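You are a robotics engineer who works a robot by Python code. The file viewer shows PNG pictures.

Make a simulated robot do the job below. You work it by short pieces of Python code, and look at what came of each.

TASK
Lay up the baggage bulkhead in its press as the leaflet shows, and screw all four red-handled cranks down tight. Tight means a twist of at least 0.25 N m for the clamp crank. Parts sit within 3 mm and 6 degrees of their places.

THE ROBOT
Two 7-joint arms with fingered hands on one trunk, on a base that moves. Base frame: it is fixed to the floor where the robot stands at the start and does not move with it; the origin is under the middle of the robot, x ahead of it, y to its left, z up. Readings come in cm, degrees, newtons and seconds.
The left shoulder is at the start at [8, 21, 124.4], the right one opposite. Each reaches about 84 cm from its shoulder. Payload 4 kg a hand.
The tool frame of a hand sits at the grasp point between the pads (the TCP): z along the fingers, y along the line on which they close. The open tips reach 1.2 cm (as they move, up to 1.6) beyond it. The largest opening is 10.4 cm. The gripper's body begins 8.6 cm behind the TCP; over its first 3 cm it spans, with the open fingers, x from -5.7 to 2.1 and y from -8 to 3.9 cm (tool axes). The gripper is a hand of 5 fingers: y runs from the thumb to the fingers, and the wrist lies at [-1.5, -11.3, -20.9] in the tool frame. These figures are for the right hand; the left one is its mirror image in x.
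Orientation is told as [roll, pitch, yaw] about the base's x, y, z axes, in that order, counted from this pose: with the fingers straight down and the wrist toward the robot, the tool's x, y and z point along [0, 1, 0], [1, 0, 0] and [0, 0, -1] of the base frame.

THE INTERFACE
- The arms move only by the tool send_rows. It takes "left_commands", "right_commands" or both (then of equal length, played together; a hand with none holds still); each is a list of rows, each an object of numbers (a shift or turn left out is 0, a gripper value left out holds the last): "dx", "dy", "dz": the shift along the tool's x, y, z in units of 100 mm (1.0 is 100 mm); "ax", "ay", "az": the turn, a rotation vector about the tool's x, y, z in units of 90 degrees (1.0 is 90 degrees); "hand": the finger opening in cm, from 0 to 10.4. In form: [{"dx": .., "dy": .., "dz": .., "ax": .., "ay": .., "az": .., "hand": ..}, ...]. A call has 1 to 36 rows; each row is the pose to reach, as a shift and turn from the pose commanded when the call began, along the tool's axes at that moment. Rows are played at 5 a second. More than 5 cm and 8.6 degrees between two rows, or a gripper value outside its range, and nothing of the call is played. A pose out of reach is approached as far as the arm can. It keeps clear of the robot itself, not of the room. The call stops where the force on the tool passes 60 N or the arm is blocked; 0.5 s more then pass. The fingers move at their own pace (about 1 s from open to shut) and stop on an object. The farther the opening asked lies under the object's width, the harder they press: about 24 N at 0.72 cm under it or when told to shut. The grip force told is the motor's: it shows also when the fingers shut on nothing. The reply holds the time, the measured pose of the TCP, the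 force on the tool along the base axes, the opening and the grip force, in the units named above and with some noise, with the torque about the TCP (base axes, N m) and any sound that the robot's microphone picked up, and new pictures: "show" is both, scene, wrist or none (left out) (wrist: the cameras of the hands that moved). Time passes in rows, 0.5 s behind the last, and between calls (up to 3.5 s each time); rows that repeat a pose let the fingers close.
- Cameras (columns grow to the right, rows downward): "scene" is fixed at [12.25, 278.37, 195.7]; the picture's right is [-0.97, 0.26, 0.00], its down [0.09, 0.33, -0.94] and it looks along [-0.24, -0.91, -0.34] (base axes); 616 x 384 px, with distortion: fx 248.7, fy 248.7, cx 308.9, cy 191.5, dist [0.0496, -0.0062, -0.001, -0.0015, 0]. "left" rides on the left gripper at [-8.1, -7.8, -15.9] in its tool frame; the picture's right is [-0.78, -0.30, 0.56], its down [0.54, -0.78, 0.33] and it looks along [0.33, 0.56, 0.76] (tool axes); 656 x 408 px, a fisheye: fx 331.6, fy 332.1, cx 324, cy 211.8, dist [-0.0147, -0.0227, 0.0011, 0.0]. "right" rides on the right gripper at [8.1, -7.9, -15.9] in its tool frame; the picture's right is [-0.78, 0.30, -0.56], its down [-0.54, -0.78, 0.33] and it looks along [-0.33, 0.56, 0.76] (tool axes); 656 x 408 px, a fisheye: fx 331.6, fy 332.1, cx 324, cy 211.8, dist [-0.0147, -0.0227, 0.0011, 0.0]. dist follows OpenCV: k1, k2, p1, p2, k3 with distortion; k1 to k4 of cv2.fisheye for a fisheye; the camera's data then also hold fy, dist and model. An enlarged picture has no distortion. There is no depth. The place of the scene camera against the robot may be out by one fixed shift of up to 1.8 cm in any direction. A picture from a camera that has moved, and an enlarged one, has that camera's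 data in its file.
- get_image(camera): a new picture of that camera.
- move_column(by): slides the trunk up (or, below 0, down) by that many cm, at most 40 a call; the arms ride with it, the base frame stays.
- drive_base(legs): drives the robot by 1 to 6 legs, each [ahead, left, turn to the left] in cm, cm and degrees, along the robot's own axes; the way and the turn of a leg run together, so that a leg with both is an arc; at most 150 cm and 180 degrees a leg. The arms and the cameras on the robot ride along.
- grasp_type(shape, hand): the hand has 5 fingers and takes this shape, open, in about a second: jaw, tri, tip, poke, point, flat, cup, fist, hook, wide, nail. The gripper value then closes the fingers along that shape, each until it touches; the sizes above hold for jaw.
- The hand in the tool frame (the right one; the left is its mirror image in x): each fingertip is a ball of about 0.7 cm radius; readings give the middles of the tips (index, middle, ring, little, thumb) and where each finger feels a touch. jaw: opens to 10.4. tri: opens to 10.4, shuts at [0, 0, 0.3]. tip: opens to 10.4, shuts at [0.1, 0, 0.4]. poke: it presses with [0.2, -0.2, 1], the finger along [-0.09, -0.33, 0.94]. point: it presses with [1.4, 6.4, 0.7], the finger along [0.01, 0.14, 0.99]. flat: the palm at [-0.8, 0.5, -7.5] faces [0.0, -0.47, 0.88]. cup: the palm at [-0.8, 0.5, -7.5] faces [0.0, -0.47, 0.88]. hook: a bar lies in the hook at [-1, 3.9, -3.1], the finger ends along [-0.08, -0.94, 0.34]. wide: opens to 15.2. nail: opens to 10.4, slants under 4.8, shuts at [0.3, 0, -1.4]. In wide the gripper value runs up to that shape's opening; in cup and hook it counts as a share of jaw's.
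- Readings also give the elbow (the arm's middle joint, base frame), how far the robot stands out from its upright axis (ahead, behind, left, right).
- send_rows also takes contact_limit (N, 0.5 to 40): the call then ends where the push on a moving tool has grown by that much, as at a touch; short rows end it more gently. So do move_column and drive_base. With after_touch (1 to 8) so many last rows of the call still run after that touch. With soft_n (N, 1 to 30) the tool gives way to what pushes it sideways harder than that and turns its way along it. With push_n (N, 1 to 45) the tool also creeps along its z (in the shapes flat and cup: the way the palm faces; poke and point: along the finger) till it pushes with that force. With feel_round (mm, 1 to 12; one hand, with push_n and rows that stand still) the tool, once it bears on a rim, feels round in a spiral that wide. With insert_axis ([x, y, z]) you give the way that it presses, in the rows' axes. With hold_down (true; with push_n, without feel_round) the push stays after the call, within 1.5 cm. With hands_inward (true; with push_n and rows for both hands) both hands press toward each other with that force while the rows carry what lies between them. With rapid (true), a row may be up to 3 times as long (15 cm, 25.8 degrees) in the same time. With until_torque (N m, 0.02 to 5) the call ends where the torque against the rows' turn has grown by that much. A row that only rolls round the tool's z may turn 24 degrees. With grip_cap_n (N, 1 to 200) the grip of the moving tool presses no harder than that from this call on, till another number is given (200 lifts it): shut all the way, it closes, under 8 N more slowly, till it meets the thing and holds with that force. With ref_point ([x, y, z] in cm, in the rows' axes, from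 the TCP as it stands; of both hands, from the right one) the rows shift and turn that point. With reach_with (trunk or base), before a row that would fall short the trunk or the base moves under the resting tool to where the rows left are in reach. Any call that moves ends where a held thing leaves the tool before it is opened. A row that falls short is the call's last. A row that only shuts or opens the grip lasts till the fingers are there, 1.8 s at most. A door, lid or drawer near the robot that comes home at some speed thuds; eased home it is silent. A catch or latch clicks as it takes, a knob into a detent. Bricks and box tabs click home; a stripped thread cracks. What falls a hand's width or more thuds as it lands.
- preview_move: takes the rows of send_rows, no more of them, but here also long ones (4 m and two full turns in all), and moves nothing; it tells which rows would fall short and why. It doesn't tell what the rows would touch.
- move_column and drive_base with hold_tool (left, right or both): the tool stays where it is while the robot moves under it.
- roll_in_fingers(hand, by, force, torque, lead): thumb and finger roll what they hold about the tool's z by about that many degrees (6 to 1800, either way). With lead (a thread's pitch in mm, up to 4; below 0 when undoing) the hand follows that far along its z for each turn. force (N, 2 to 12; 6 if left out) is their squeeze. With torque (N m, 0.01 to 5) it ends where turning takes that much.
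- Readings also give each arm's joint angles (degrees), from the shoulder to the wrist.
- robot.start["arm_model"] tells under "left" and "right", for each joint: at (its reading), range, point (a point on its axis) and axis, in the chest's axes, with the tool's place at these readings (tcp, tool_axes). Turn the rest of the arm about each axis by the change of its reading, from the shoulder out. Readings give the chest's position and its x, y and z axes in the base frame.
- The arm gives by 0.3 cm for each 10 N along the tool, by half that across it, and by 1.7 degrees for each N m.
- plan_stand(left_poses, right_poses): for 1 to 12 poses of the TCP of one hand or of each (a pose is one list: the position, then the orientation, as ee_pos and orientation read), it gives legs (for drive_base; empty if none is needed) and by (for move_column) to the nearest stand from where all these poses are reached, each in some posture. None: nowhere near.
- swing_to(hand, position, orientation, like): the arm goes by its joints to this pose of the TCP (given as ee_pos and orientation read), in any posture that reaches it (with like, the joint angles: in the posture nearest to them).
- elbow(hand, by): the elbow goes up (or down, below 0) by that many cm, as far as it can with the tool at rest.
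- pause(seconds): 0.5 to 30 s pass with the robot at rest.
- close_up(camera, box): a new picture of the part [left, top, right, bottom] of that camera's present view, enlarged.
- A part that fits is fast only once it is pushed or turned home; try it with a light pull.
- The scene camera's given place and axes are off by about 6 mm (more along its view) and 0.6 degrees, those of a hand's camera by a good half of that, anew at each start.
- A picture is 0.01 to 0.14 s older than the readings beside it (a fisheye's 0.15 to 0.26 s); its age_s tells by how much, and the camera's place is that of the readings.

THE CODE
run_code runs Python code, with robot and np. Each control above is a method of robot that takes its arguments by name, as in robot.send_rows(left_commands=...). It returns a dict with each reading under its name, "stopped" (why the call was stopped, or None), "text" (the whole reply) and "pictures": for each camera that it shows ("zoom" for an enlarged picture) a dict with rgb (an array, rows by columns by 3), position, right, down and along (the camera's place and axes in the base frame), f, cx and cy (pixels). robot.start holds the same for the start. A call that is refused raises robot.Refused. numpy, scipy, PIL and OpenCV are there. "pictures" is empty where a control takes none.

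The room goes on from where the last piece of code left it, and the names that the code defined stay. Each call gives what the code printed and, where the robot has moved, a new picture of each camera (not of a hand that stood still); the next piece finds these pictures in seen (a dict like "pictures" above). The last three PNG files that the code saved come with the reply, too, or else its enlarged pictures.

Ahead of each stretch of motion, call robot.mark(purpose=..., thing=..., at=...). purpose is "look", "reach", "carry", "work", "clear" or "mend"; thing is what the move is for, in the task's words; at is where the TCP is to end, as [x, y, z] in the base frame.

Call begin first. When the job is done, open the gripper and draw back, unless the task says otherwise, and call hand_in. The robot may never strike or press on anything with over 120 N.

Request:
begin()

```text
The code runs in /workdir/runs/start0.
time: 0.0
left_ee_pos: [54.43, 16.55, 110.97]
left_orientation: [0.0, 0.1, 0.0]
left_force: [0.7, 0.4, 0.2]
left_wrist_torque: [0.02, -0.01, 0.0]
left_opening: 10.34
left_gripper_force: 0.1
left_shape: jaw
left_fingertips: [[-0.62, 5.79, 0.28], [1.08, 5.9, 0.35], [2.75, 5.96, -0.02], [4.27, 5.7, -1.96], [0.04, -5.87, 0.15]]
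left_joint angles: [-4.1, 52.7, -0.8, 99.6, -2.5, -115.3, 3.0]
left_elbow: [30.7, 19.35, 104.71]
right_ee_pos: [52.77, -26.91, 117.04]
right_orientation: [0.2, 0.0, 0.0]
right_force: [-0.3, 0.0, -0.3]
right_wrist_torque: [-0.01, 0.02, 0.04]
right_opening: 10.37
right_gripper_force: 0.0
right_shape: jaw
right_fingertips: [[0.61, 5.79, 0.36], [-1.16, 5.86, 0.42], [-2.83, 5.88, 0.0], [-4.27, 5.71, -1.86], [-0.02, -5.97, 0.12]]
right_joint angles: [35.0, 68.4, -27.8, 97.6, 39.0, -115.5, 17.1]
right_elbow: [29.73, -37.35, 111.98]
trunk travel left (down, up): [-61.9, 22.1]
robot x, y, heading: [0.11, 0.24, -0.0]
stands out: [62.0, 27.0, 27.8, 44.5]
chest position: [0.37, -0.1, 124.36]
chest axes: [[1.0, 0.0, -0.003], [0.0, 1.0, 0.0006], [0.003, -0.0006, 1.0]]
at 0 s; pictures: scene, right, left
```

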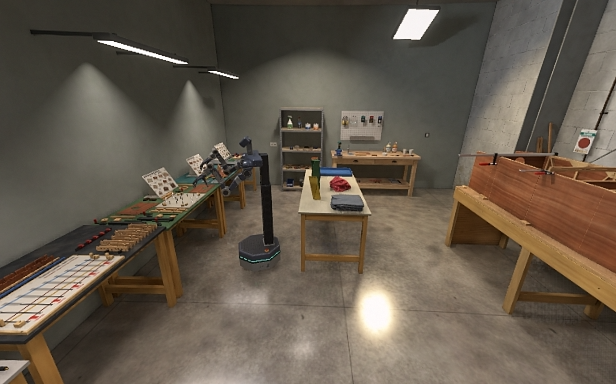

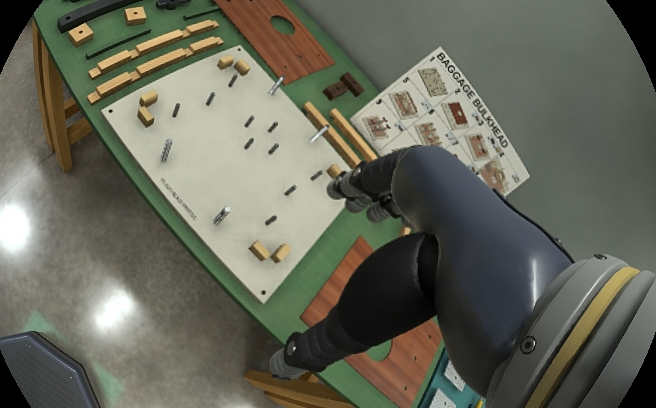

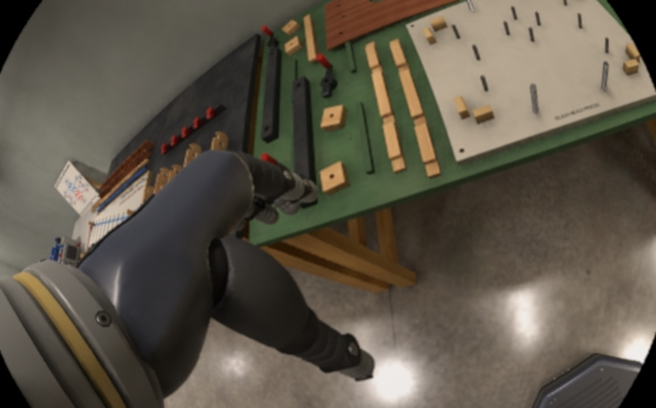

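```python
import json
print(robot.start.keys())
for k,v in robot.start['pictures'].items():
    print(k, {a:(b if a!='rgb' else b.shape) for a,b in v.items()})
print(robot.start['arm_model'])
r=robot.close_up(camera='right', box=[340,30,540,210])
print(r['text'])
z=r['pictures']['zoom']
print({a:(b if a!='rgb' else b.shape) for a,b in z.items()})
r=robot.close_up(camera='scene', box=[90,130,270,250])
```

```text
dict_keys(['stopped', 'text', 'time', 'left_ee_pos', 'left_orientation', 'left_force', 'left_wrist_torque', 'left_opening', 'left_gripper_force', 'left_shape', 'left_fingertips', 'left_joint angles', 'left_elbow', 'right_ee_pos', 'right_orientation', 'right_force', 'right_wrist_torque', 'right_opening', 'right_gripper_force', 'right_shape', 'right_fingertips', 'right_joint angles', 'right_elbow', 'trunk travel left (down, up)', 'robot x, y, heading', 'stands out', 'chest position', 'chest axes', 'pictures', 'arm_model'])
scene {'position': array([ 12.25, 278.37, 195.7 ]), 'right': array([-0.9667,  0.2557,  0.    ]), 'down': array([ 0.0877,  0.3313, -0.9394]), 'along': array([-0.2403, -0.9082, -0.3427]), 'f': 248.7, 'cx': 308.9, 'cy': 191.5, 'fy': 248.7, 'dist': array([ 0.0496, -0.0062, -0.001 , -0.0015,  0.    ]), 'model': 'radial', 'age_s': 0.041, 'rgb': (384, 616, 3)}
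right {'position': array([ 44.85, -18.97, 132.97]), 'right': array([ 0.2957, -0.7778,  0.5546]), 'down': array([-0.7778, -0.5331, -0.3329]), 'along': array([ 0.5546, -0.3329, -0.7626]), 'f': 331.6, 'cx': 324.0, 'cy': 211.8, 'fy': 332.1, 'dist': array([-0.0147, -0.0227,  0.0011,  0.    ]), 'model': 'fisheye', 'age_s': 0.208, 'rgb': (408, 656, 3)}
left {'position': array([ 46.57,   8.35, 126.94]), 'right': array([-0.2962, -0.7758, -0.5571]), 'down': array([-0.777 ,  0.5349, -0.3318]), 'along': array([ 0.5554,  0.3347, -0.7613]), 'f': 331.6, 'cx': 324.0, 'cy': 211.8, 'fy': 332.1, 'dist': array([-0.0147, -0.0227,  0.0011,  0.    ]), 'model': 'fisheye', 'age_s': 0.212, 'rgb': (408, 656, 3)}
{'left': {'at': [-4.12, 52.66, -0.78, 99.63, -2.51, -115.26, 2.96], 'range': [[-107.0, 107.0], [-66.0, 124.0], [-147.0, 147.0], [2.0, 147.0], [-164.0, 164.0], [-115.0, 115.0], [-172.0, 172.0]], 'point': [[7.61, 21.08, 7.02], [7.63, 21.07, 0.02], [14.78, 20.56, -5.42], [30.27, 19.46, -19.7], [32.92, 19.15, -10.26], [42.3, 18.21, 7.83], [46.54, 18.2, 2.26]], 'axis': [[-0.003, 0.0006, 1.0], [-0.0718, -0.9974, 0.0004], [-0.7948, 0.0575, 0.6042], [-0.08, -0.9967, -0.0105], [-0.4602, 0.0463, -0.8866], [-0.0412, -0.9987, -0.0307], [-0.6057, 0.0005, 0.7957]], 'slides': [False, False, False, False, False, False, False], 'tcp': [53.75, 16.69, -13.04], 'tool_axes': [[0.0001, 1.0, -0.0006], [1.0, -0.0001, 0.0049], [0.0049, -0.0006, -1.0]]}, 'right': {'at': [34.98, 68.4, -27.76, 97.62, 38.97, -115.51, 17.05], 'range': [[-107.0, 107.0], [-66.0, 124.0], [-147.0, 147.0], [2.0, 147.0], [-164.0, 164.0], [-115.0, 115.0], [-172.0, 172.0]], 'point': [[7.61, -20.92, 7.04], [7.63, -20.93, 0.05], [14.49, -25.73, -3.24], [29.45, -37.32, -12.57], [31.88, -33.77, -3.75], [40.57, -28.38, 13.9], [44.81, -28.37, 8.33]],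 'axis': [[0.003, -0.0006, -1.0], [-0.5733, -0.8193, -0.0012], [0.7629, -0.5333, -0.3655], [-0.3681, -0.8231, 0.4325], [0.4256, 0.2644, 0.8654], [0.2337, -0.956, 0.1772], [0.6057, 0.0006, -0.7957]], 'slides': [False, False, False, False, False, False, False], 'tcp': [52.01, -26.87, -6.97], 'tool_axes': [[-0.0003, 1.0, 0.0004], [1.0, 0.0003, 0.0049], [0.0049, 0.0004, -1.0]]}}
2.30 times; it has an f, cx and cy of its own
{'position': array([ 44.85, -18.97, 132.97]), 'right': array([ 0.2957, -0.7778,  0.5546]), 'down': array([-0.7778, -0.5331, -0.3329]), 'along': array([ 0.5546, -0.3329, -0.7626]), 'f': 761.2, 'cx': -36.9, 'cy': 621.0, 'age_s': 0.208, 'rgb': (656, 656, 3)}
at 0 s; pictures: 002_zoom.png, 003_zoom.png
```

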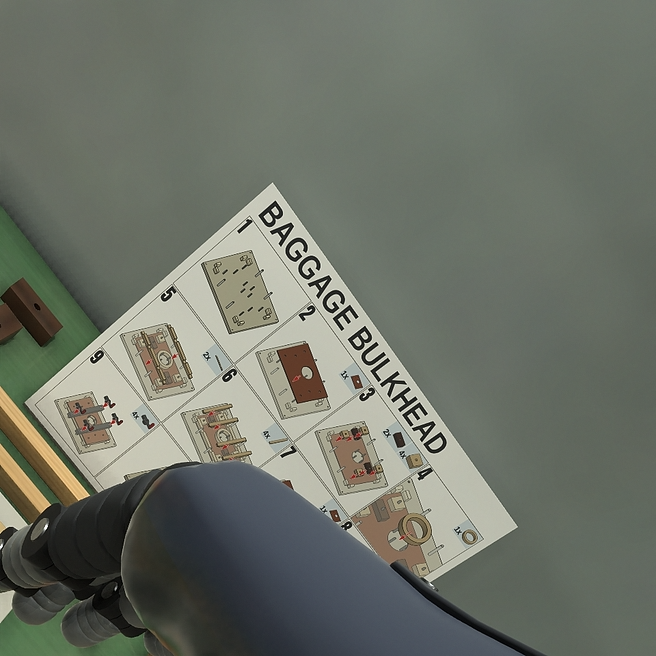

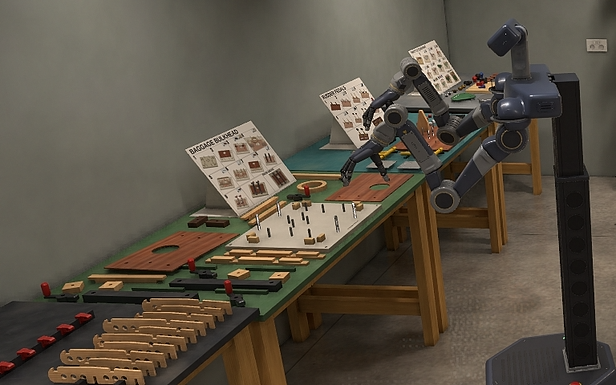

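```python
from PIL import Image
import cv2, os
def zoom(cam, box, name=None):
    r=robot.close_up(camera=cam, box=[int(b) for b in box])
    z=r['pictures']['zoom']
    if name: Image.fromarray(z['rgb']).save(name)
    return z
z1=zoom('scene',[138,160,182,200]); print(z1['f'], z1['rgb'].shape)
z2=zoom('right',[400,50,480,130]); print(z2['f'])
z3=zoom('right',[350,85,430,165]); print(z3['f'])
```

```text
2431.4 (385, 616, 3)
1978.9
2364.4
at 0 s; pictures: 004_zoom.png, 005_zoom.png, 006_zoom.png
```

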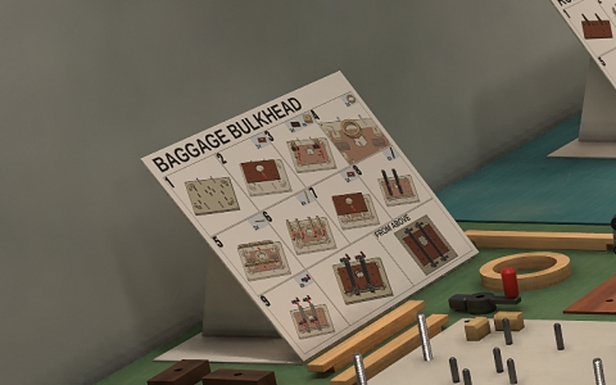

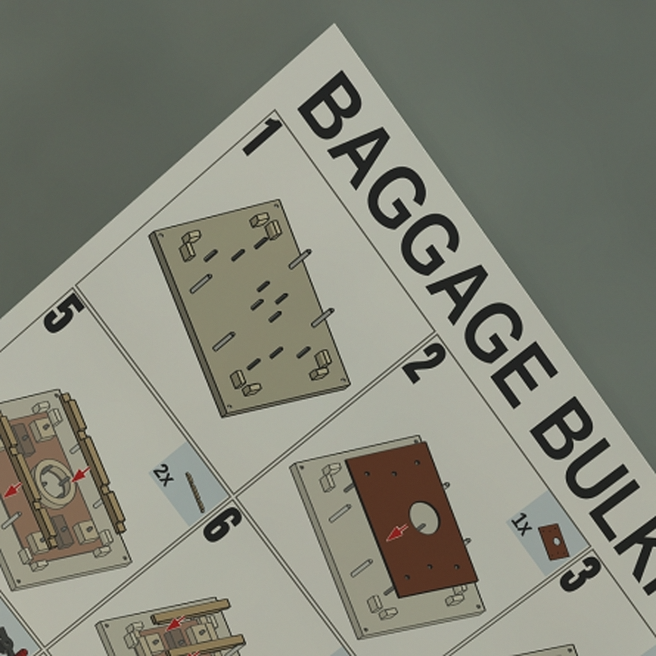

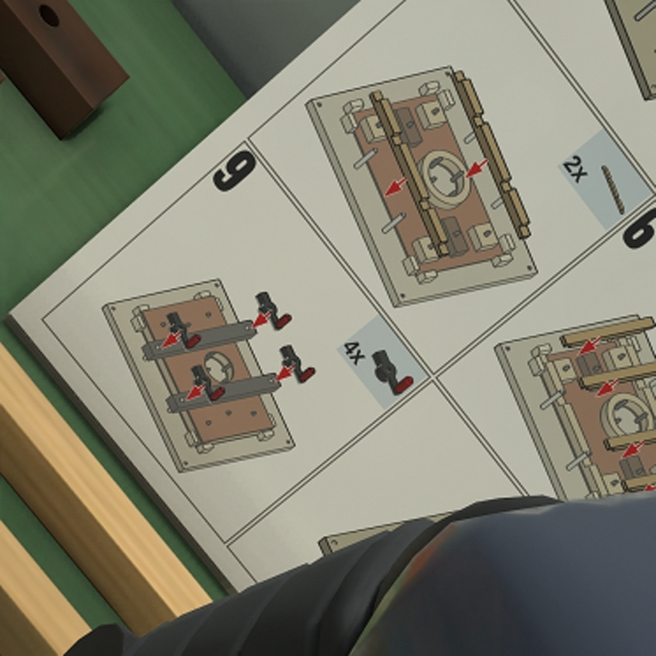

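```python
def rotshow(z, ang, name, scale=1.5):
    im=Image.fromarray(z['rgb']); im=im.resize((int(im.width*scale),int(im.height*scale)),Image.LANCZOS).rotate(ang,expand=False,resample=Image.BICUBIC); im.save(name)
z=zoom('right',[455,125,515,185]); rotshow(z,55,'a.png')
z=zoom('right',[470,150,530,210]); rotshow(z,55,'b.png')
z=zoom('right',[405,105,465,165]); rotshow(z,55,'c.png')
```

```text
at 0 s; pictures: a.png, b.png, c.png
```

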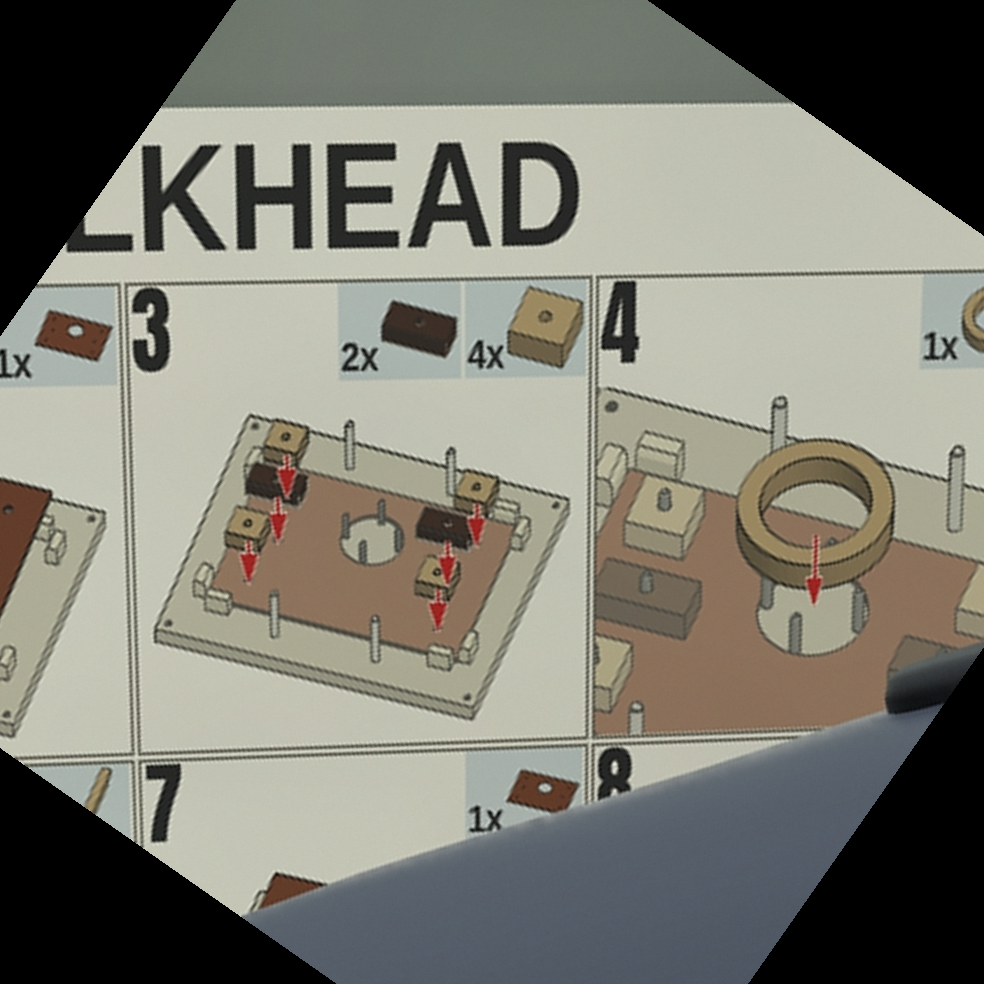

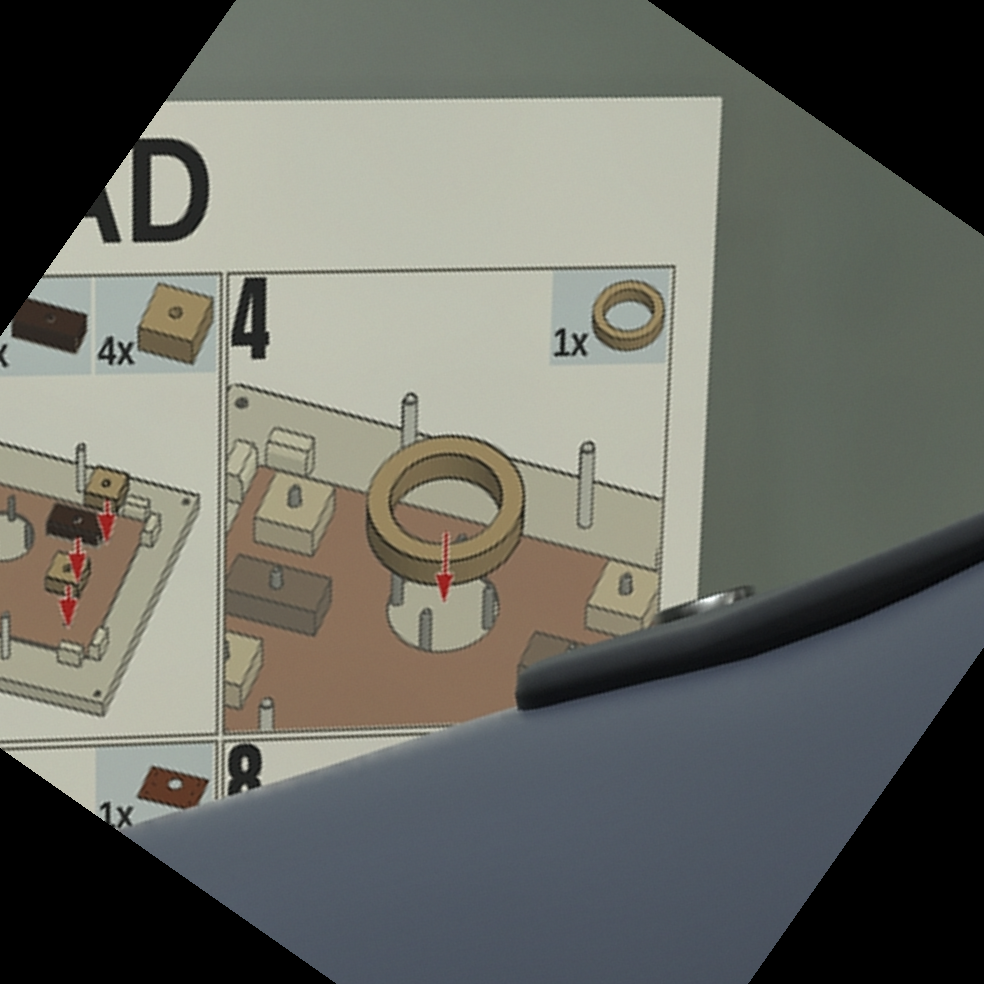

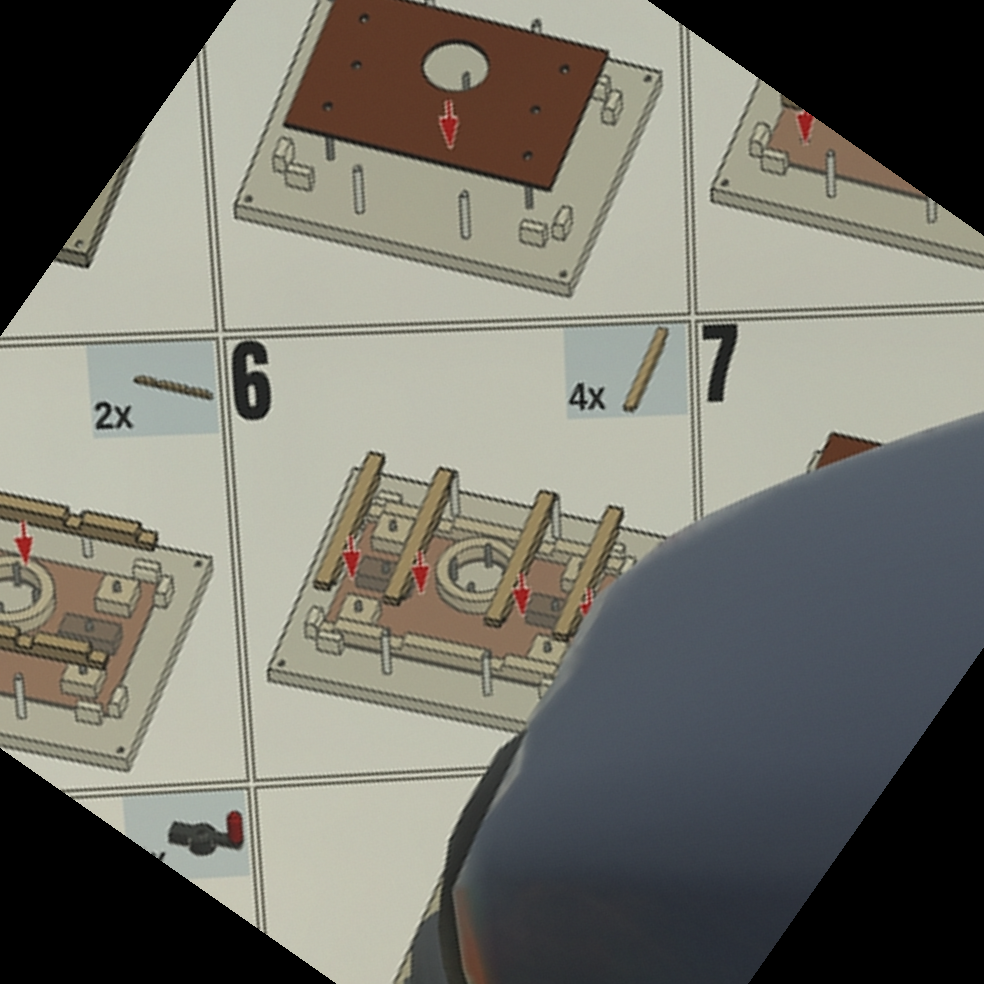

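```python
def up(z,name,s=2):
    im=Image.fromarray(z['rgb']); im.resize((int(im.width*s),int(im.height*s)),Image.LANCZOS).save(name)
z=zoom('scene',[95,185,175,235]); up(z,'a.png')
z=zoom('scene',[150,170,220,215]); up(z,'b.png')
z=zoom('scene',[142,163,180,197]); up(z,'c.png')
```

```text
at 0 s; pictures: a.png, b.png, c.png
```

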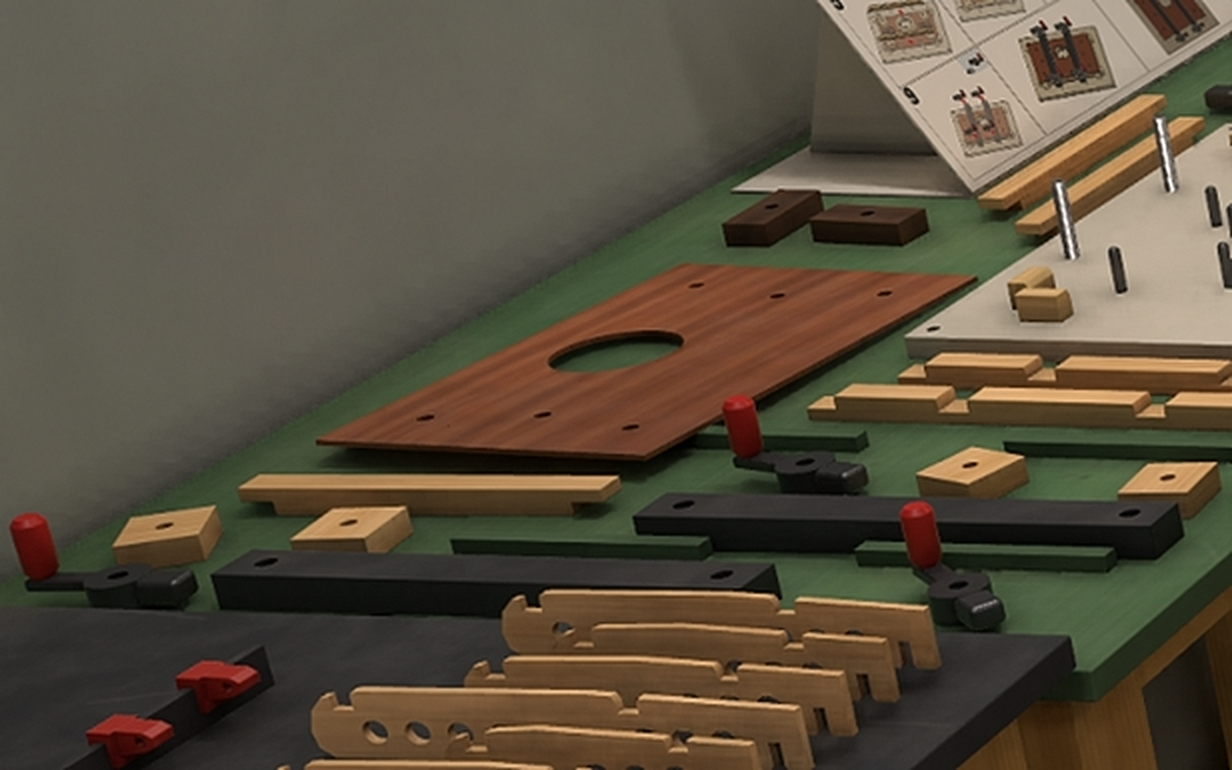

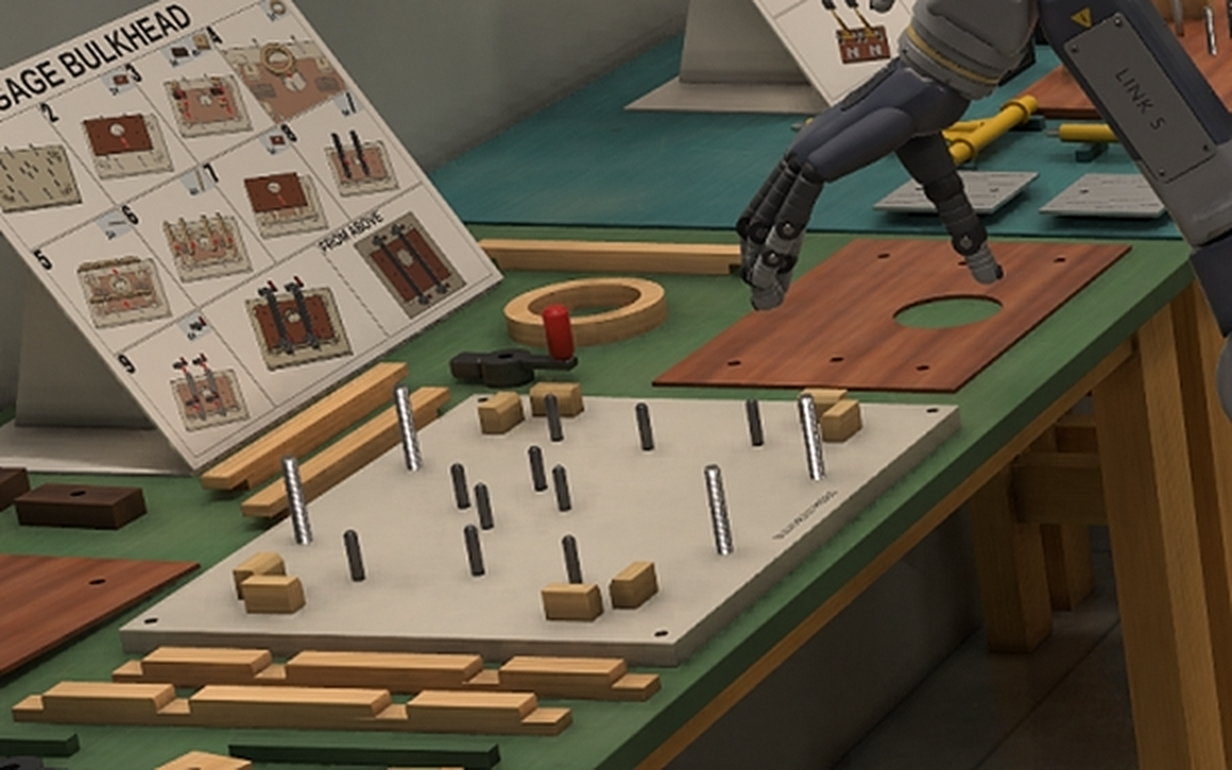

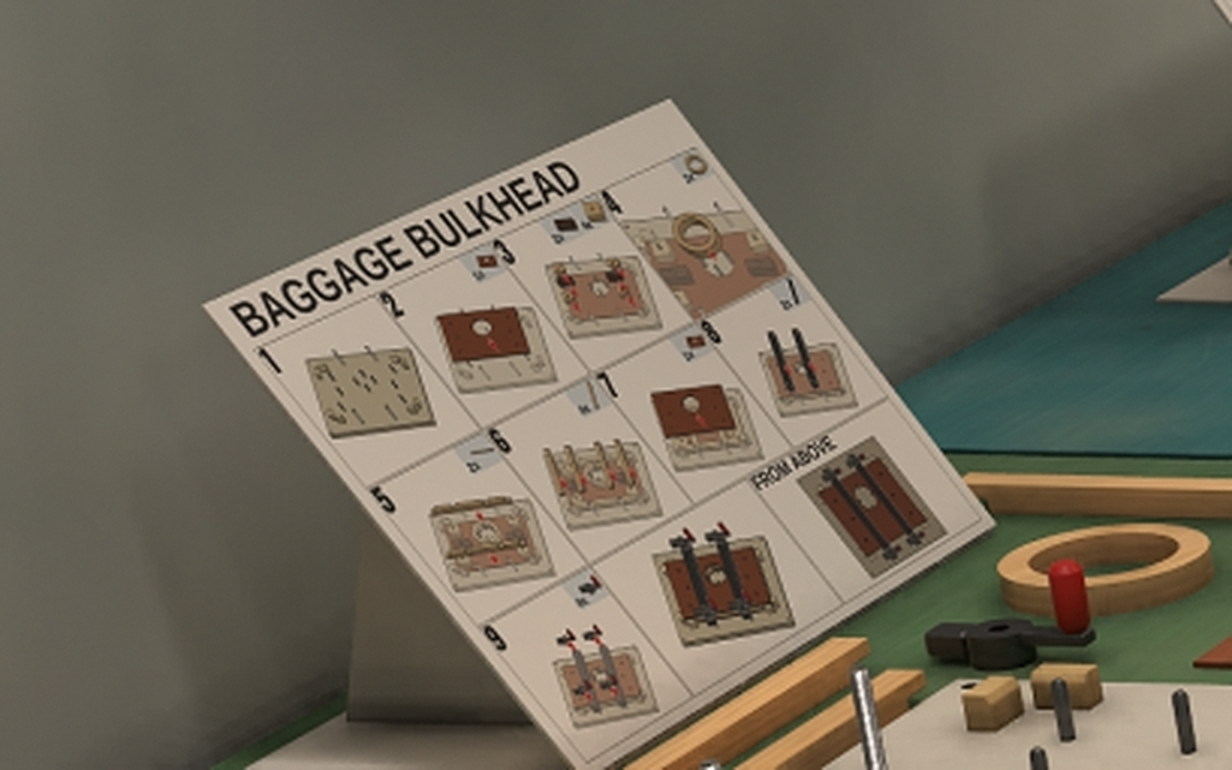

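```python
import time
lib = r'''
import numpy as np, cv2
from PIL import Image, ImageDraw
from scipy.spatial.transform import Rotation as Rot
def camR(c):
    return np.array([c['right'],c['down'],c['along']],float)
def proj(c,P):
    P=np.asarray(P,float); q=(P-np.array(c['position']))@camR(c).T
    x,y,z=q[...,0],q[...,1],q[...,2]
    fy=c.get('fy',c['f']); m=c.get('model',None)
    if m=='fisheye':
        r=np.hypot(x,y); th=np.arctan2(r,z); k=c['dist']
        td=th*(1+k[0]*th**2+k[1]*th**4+k[2]*th**6+k[3]*th**8)
        s=td/np.maximum(r,1e-9)
        return np.stack([c['f']*x*s+c['cx'],fy*y*s+c['cy']],-1)
    zz=np.where(z>1e-6,z,1e-6)
    a,b=x/zz,y/zz
    if m=='radial':
        k1,k2,p1,p2,k3=c['dist']; r2=a*a+b*b; g=1+k1*r2+k2*r2*r2+k3*r2**3
        a,b=a*g+2*p1*a*b+p2*(r2+2*a*a), b*g+p1*(r2+2*b*b)+2*p2*a*b
    return np.stack([c['f']*a+c['cx'],fy*b+c['cy']],-1)
def ray(c,uv):
    u,v=uv; fy=c.get('fy',c['f']); m=c.get('model',None)
    a,b=(u-c['cx'])/c['f'],(v-c['cy'])/fy
    if m=='fisheye':
        td=np.hypot(a,b); th=td; k=c['dist']
        for i in range(20): th=td/(1+k[0]*th**2+k[1]*th**4+k[2]*th**6+k[3]*th**8)
        d=np.array([a/td*np.sin(th),b/td*np.sin(th),np.cos(th)])
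    elif m=='radial':
        K=np.array([[c['f'],0,c['cx']],[0,fy,c['cy']],[0,0,1.]])
        p=cv2.undistortPoints(np.array([[[u,v]]],float),K,np.array(c['dist']))[0,0]; d=np.array([p[0],p[1],1])
    else: d=np.array([a,b,1.])
    d=d@camR(c); return d/np.linalg.norm(d)
def onz(c,uv,z):
    d=ray(c,uv); p=np.array(c['position'],float); return p+d*(z-p[2])/d[2]
def tri(obs):
    A=np.zeros((3,3)); b=np.zeros(3); L=[]
    for c,uv in obs:
        d=ray(c,uv); p=np.array(c['position'],float); M=np.eye(3)-np.outer(d,d); A+=M; b+=M@p; L.append((M,p))
    X=np.linalg.solve(A,b); return X,[float(np.linalg.norm(M@(X-p))) for M,p in L]
def ortho(cs,z,x0,x1,y0,y1,ppc=20,grid=5):
    # picture: up = +x, right = -y
    if isinstance(cs,dict): cs=[cs]
    H=int(round((x1-x0)*ppc)); W=int(round((y1-y0)*ppc))
    xs=x1-(np.arange(H)+.5)/ppc; ys=y1-(np.arange(W)+.5)/ppc
    P=np.stack([np.repeat(xs[:,None],W,1),np.repeat(ys[None,:],H,0),np.full((H,W),float(z))],-1)
    out=np.zeros((H,W,3),np.uint8)
    for c in cs:
        uv=proj(c,P).astype(np.float32); h,w=c['rgb'].shape[:2]
        front=((P-np.array(c['position']))@np.array(c['along']))>0
        ok=(uv[...,0]>=0)&(uv[...,0]<=w-1)&(uv[...,1]>=0)&(uv[...,1]<=h-1)&front
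        im=cv2.remap(np.ascontiguousarray(c['rgb']),uv[...,0],uv[...,1],cv2.INTER_CUBIC)
        out[ok]=im[ok]
    im=Image.fromarray(out)
    if grid:
        d=ImageDraw.Draw(im)
        for x in np.arange(np.ceil(x0/grid)*grid,x1+1e-6,grid):
            d.text((2,(x1-x)*ppc-5),'%g'%x,fill=(255,255,0))
            for y in np.arange(np.ceil(y0/grid)*grid,y1+1e-6,grid):
                u,v=(y1-y)*ppc-.5,(x1-x)*ppc-.5
                d.line([u-3,v,u+3,v],fill=(0,255,255)); d.line([u,v-3,u,v+3],fill=(0,255,255))
        for y in np.arange(np.ceil(y0/grid)*grid,y1+1e-6,grid):
            d.text(((y1-y)*ppc-6,2),'%g'%y,fill=(255,255,0))
    return im
'''
open('lib.py','w').write(lib); exec(lib)
S0=robot.start['pictures']
zr=zoom('right',[90,30,360,310]); zl=zoom('left',[400,0,656,180]); zs=zoom('scene',[150,185,200,215])
up(zr,'a.png',1.5); up(zl,'b.png',1.5); up(zs,'c.png',2)
print(zr['f'],zl['f'],zs['f'],zl['rgb'].shape)
```

```text
554.0 320.6 3193.9 (656, 656, 3)
at 0 s; pictures: a.png, b.png, c.png
```

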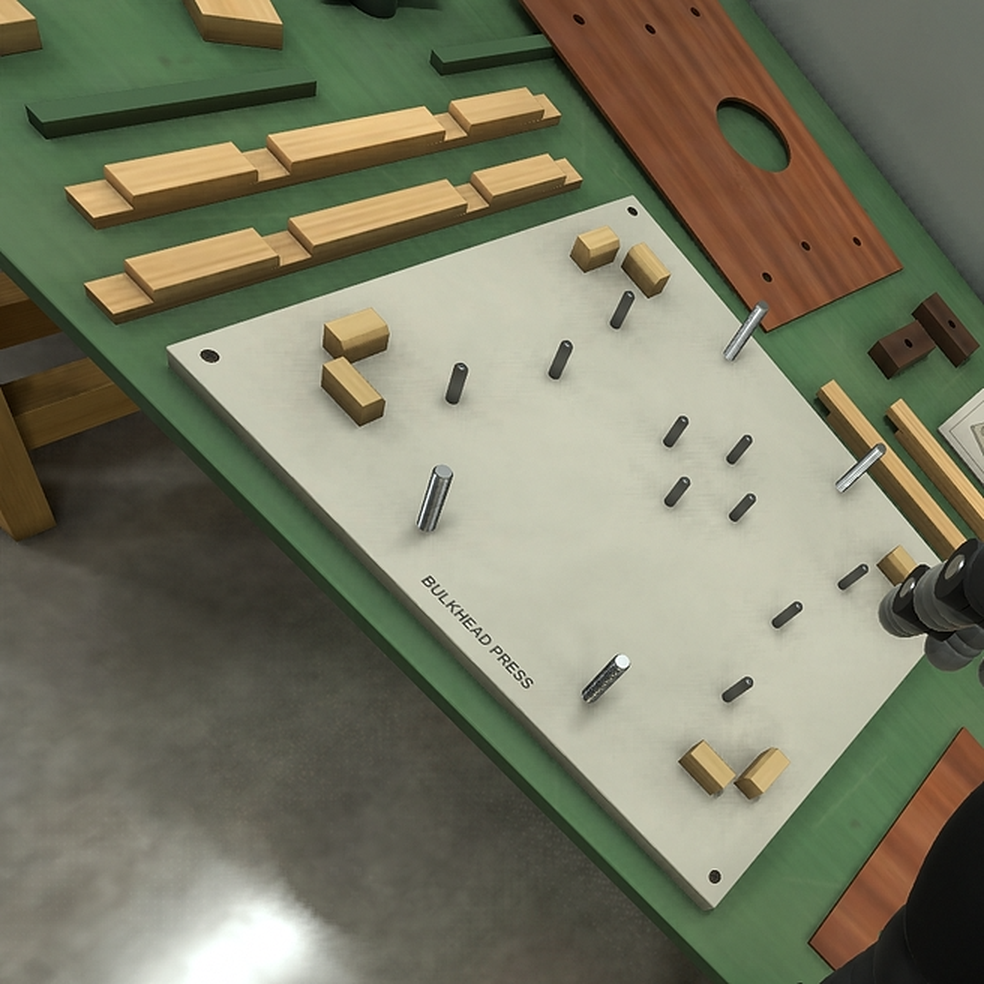

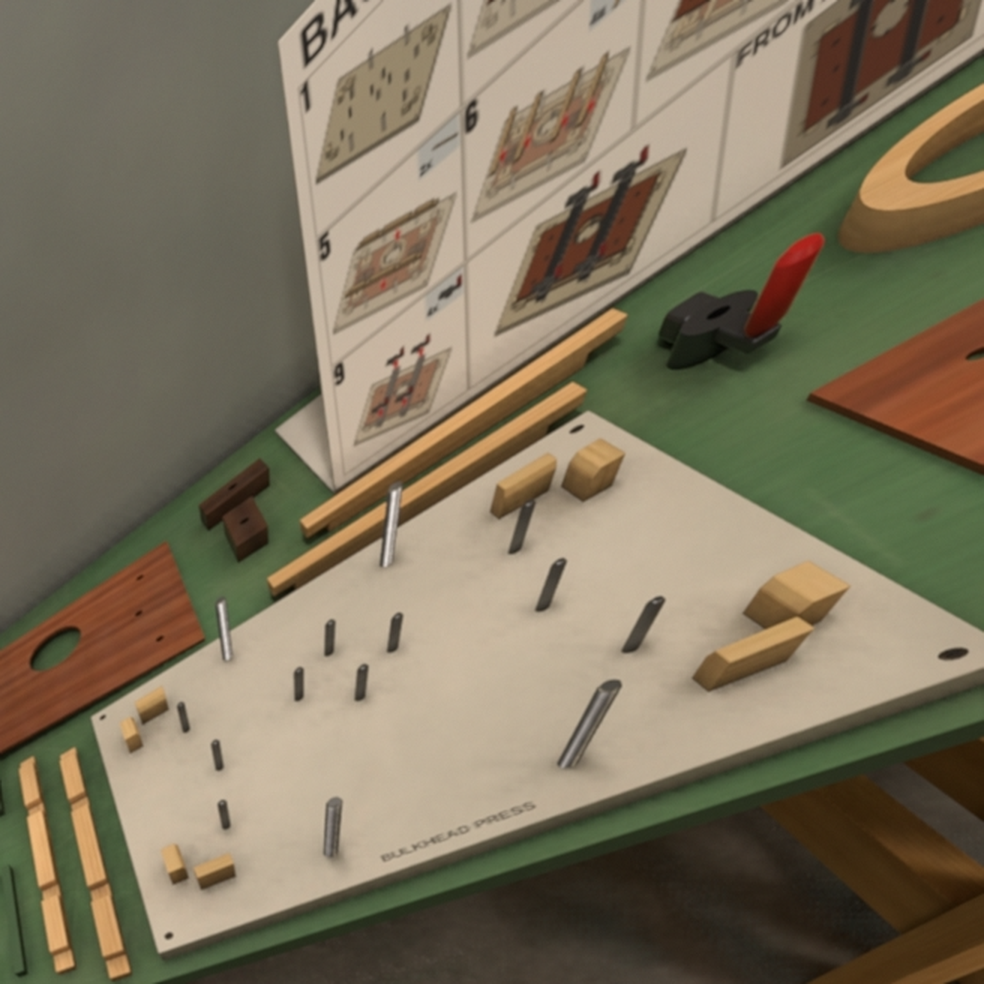

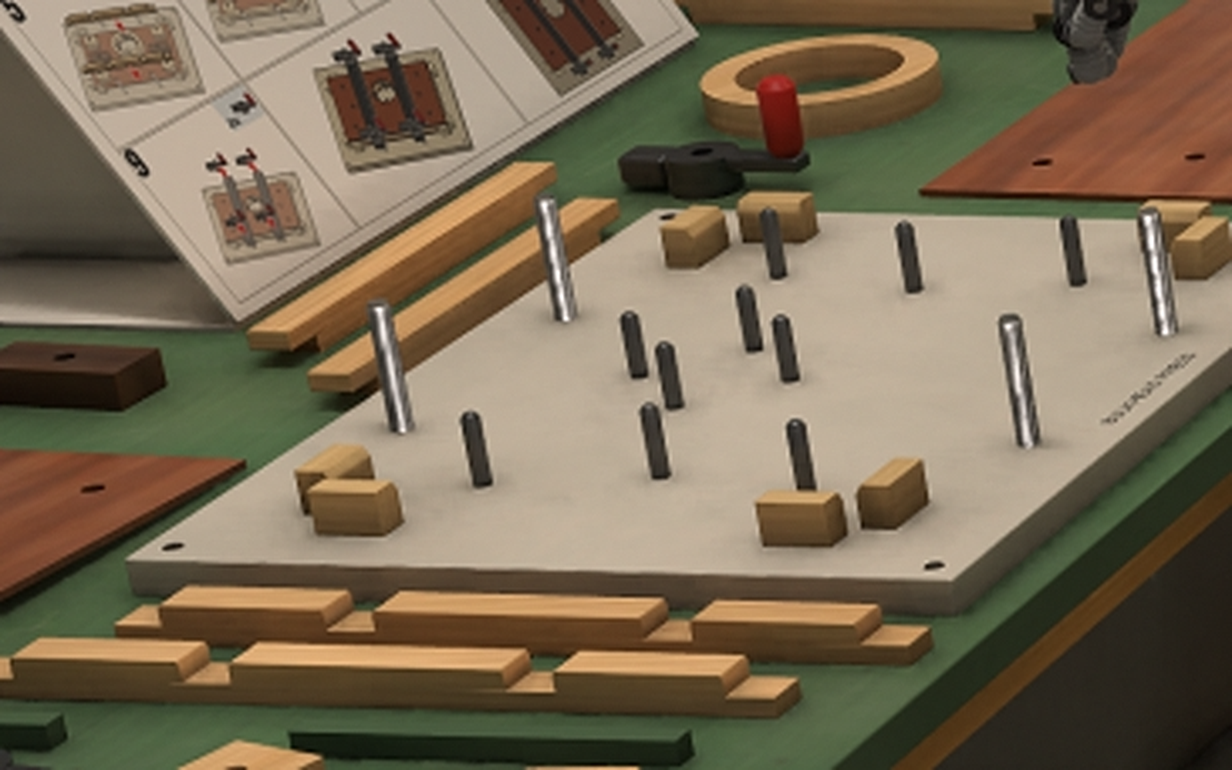

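```python
def un(uv,s): return ((uv[0]+.5)/s-.5,(uv[1]+.5)/s-.5)
pts={'hNL':((210,356),(169,936),(934,566)),'hFL':((632,211),(102,717),(173,547)),'hNR':((714,876),(953,654),None),
'studNL_top':((443,471),(334,802),(1009,318)),'studNR_top':((622,662),(611,685),(1149,211)),'studFL_top':((762,306),(221,601),(378,303)),'studFR_top':((881,448),(397,486),(546,200)),
'pinNL_top':((461,366),(222,802),(796,421)),'pinNR_top':((749,681),(658,599),(1068,217))}
for k,(a,b,c) in pts.items():
    X,e=tri([(zr,un(a,1.5)),(zl,un(b,1.5))]); print(k,X.round(2),np.round(e,2), (np.array(proj(zs,X))*2).round(0), c)
```

```text
hNL [72.48  2.96 84.27] [0.06 0.06] [996. 604.] (934, 566)
hFL [104.17  -6.82  84.23] [0.14 0.14] [241. 592.] (173, 547)
hNR [ 60.57 -35.39  84.14] [0.14 0.14] [1395.  271.] None
studNL_top [ 70.75 -10.42  90.24] [0.07 0.07] [1068.  359.] (1009, 318)
studNR_top [ 66.73 -23.42  90.18] [0.12 0.12] [1206.  251.] (1149, 211)
studFL_top [ 97.82 -18.89  90.23] [0.09 0.09] [446. 348.] (378, 303)
studFR_top [ 93.8  -31.86  90.26] [0.11 0.11] [610. 241.] (546, 200)
pinNL_top [79.14 -6.85 87.62] [0.07 0.07] [858. 461.] (796, 421)
pinNR_top [ 71.67 -31.15  87.49] [0.13 0.13] [1126.  258.] (1068, 217)
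at 0 s; pictures: none, as the robot has not moved
```

```python
lib2 = r'''
BF={'o':np.array([82.37,-21.1,0.]),'a':np.radians(-17.2)}
def RB():
    return Rot.from_euler('z',BF['a']).as_matrix()
def b2w(p): return np.asarray(p,float)@RB().T+BF['o']
def w2b(p): return (np.asarray(p,float)-BF['o'])@RB()
def cb(c):
    d=dict(c); R=RB()
    d['position']=w2b(c['position'])
    for k in ('right','down','along'): d[k]=np.asarray(c[k],float)@R
    return d
'''
open('lib.py','a').write(lib2); exec(lib2)
def tiles(cam,boxes):
    return [zoom(cam,b) for b in boxes]
TR=tiles('right',[[x,y,x+110,y+110] for x in range(20,480,100) for y in (0,100,200,298)])
TL=tiles('left',[[x,y,x+110,y+110] for x in (230,330,430,530) for y in (0,100,160)])
im=ortho([cb(S0['right'])]+[cb(t) for t in TR],82.4,-30,55,-75,85,ppc=9); im.save('a.png')
im=ortho([cb(S0['left'])]+[cb(t) for t in TL],82.4,-30,55,-75,85,ppc=9); im.save('b.png')
TS=tiles('scene',[[x,y,x+50,y+31] for x in (95,135,175) for y in (165,190,212)])
im=ortho([cb(S0['scene'])]+[cb(t) for t in TS],82.4,-30,55,-75,85,ppc=9); im.save('c.png')
```

```text
at 0 s; pictures: a.png, b.png, c.png
```

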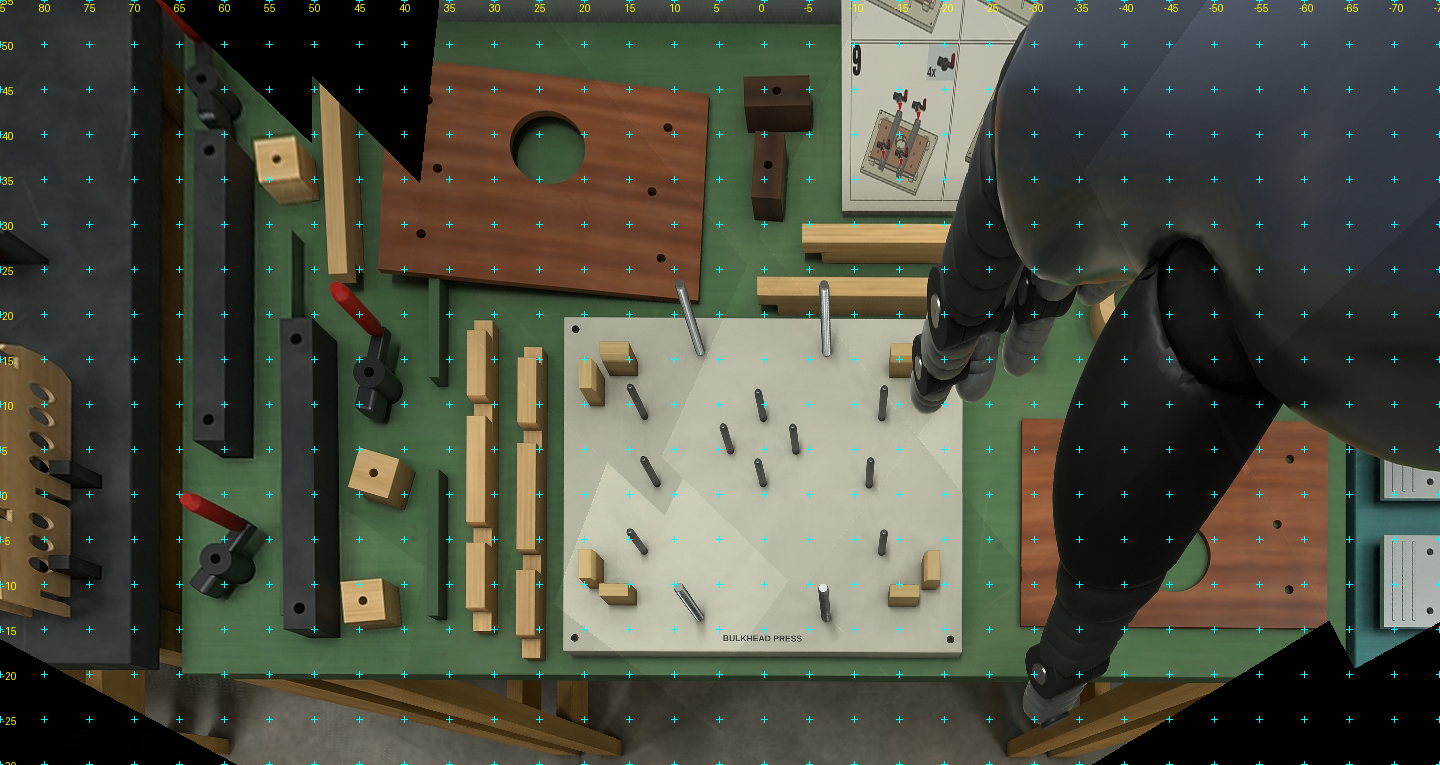

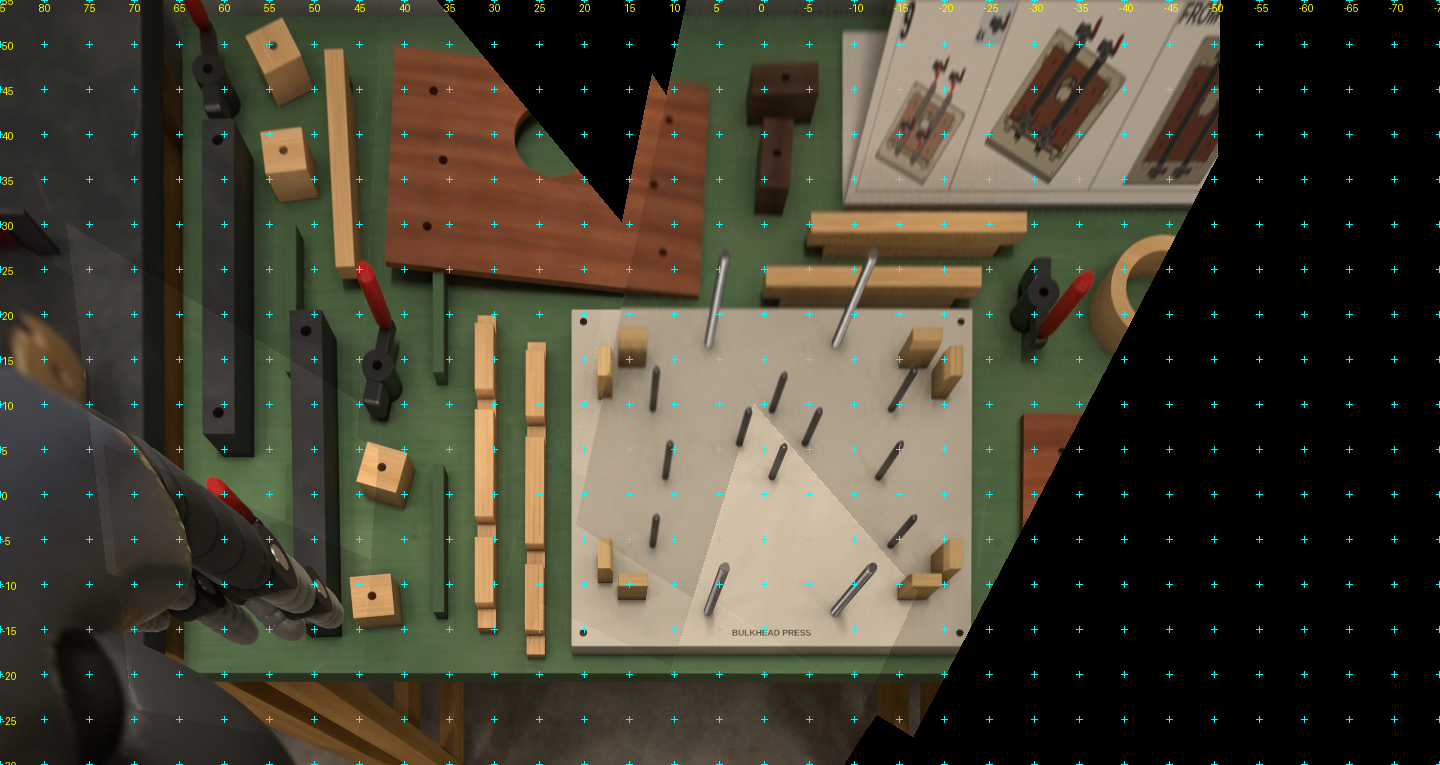

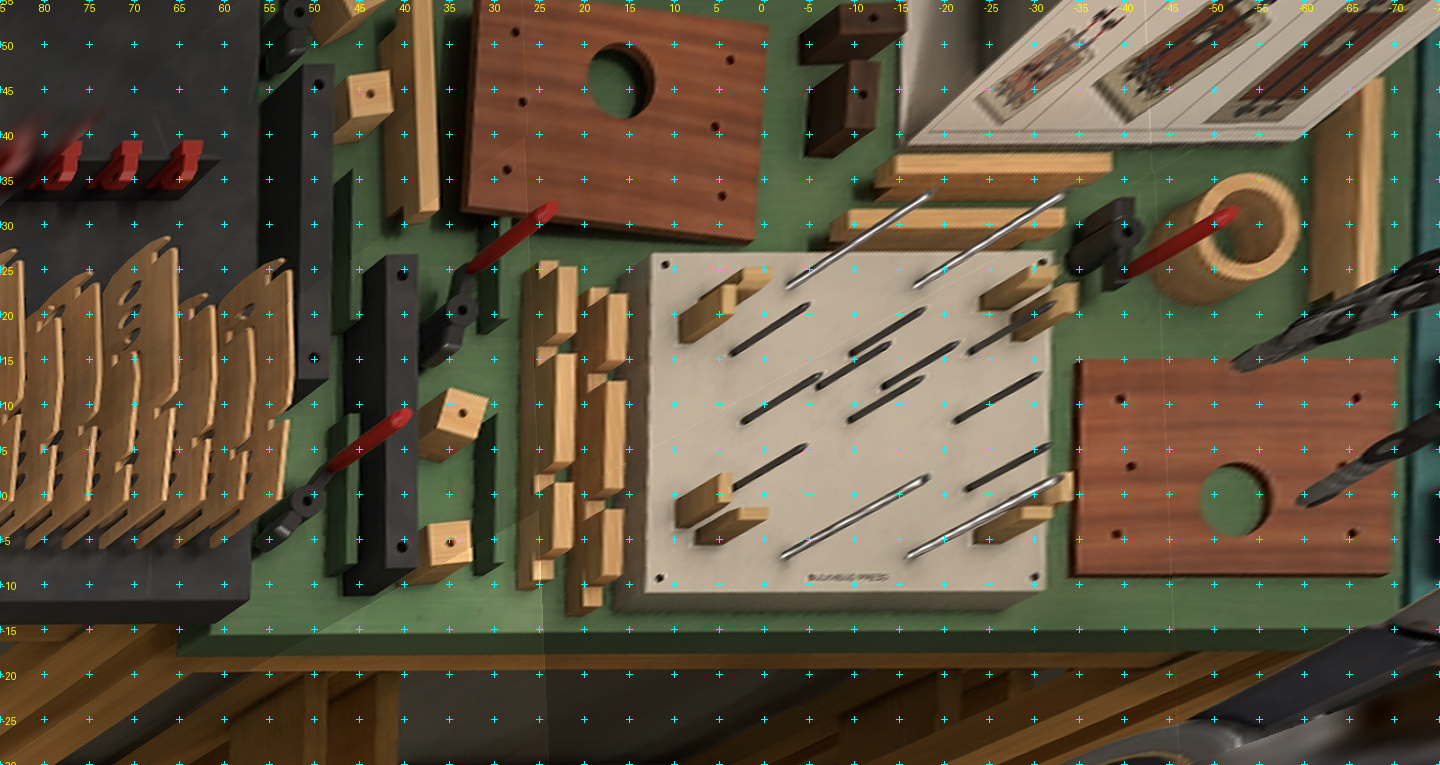

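```python
def zoom_at(cam, camdict, Pw, half):
    uv=proj(camdict,Pw); h,w=camdict['rgb'].shape[:2]
    box=[max(0,uv[0]-half),max(0,uv[1]-half),min(w,uv[0]+half),min(h,uv[1]+half)]
    return zoom(cam,box)
T=[zoom_at('right',S0['right'],b2w([x,y,84.2]),42) for x in (-12,0,12) for y in (-15,0,15)]
TR2=T
ortho([cb(t) for t in TR]+[cb(t) for t in T],84.2,-19,19,-23,23,ppc=30,grid=5).save('a.png')
z=zoom('scene',[98,205,128,225]); up(z,'b.png')
z=zoom('scene',[95,200,290,320]); up(z,'c.png')
```

```text
at 0 s; pictures: a.png, b.png, c.png
```

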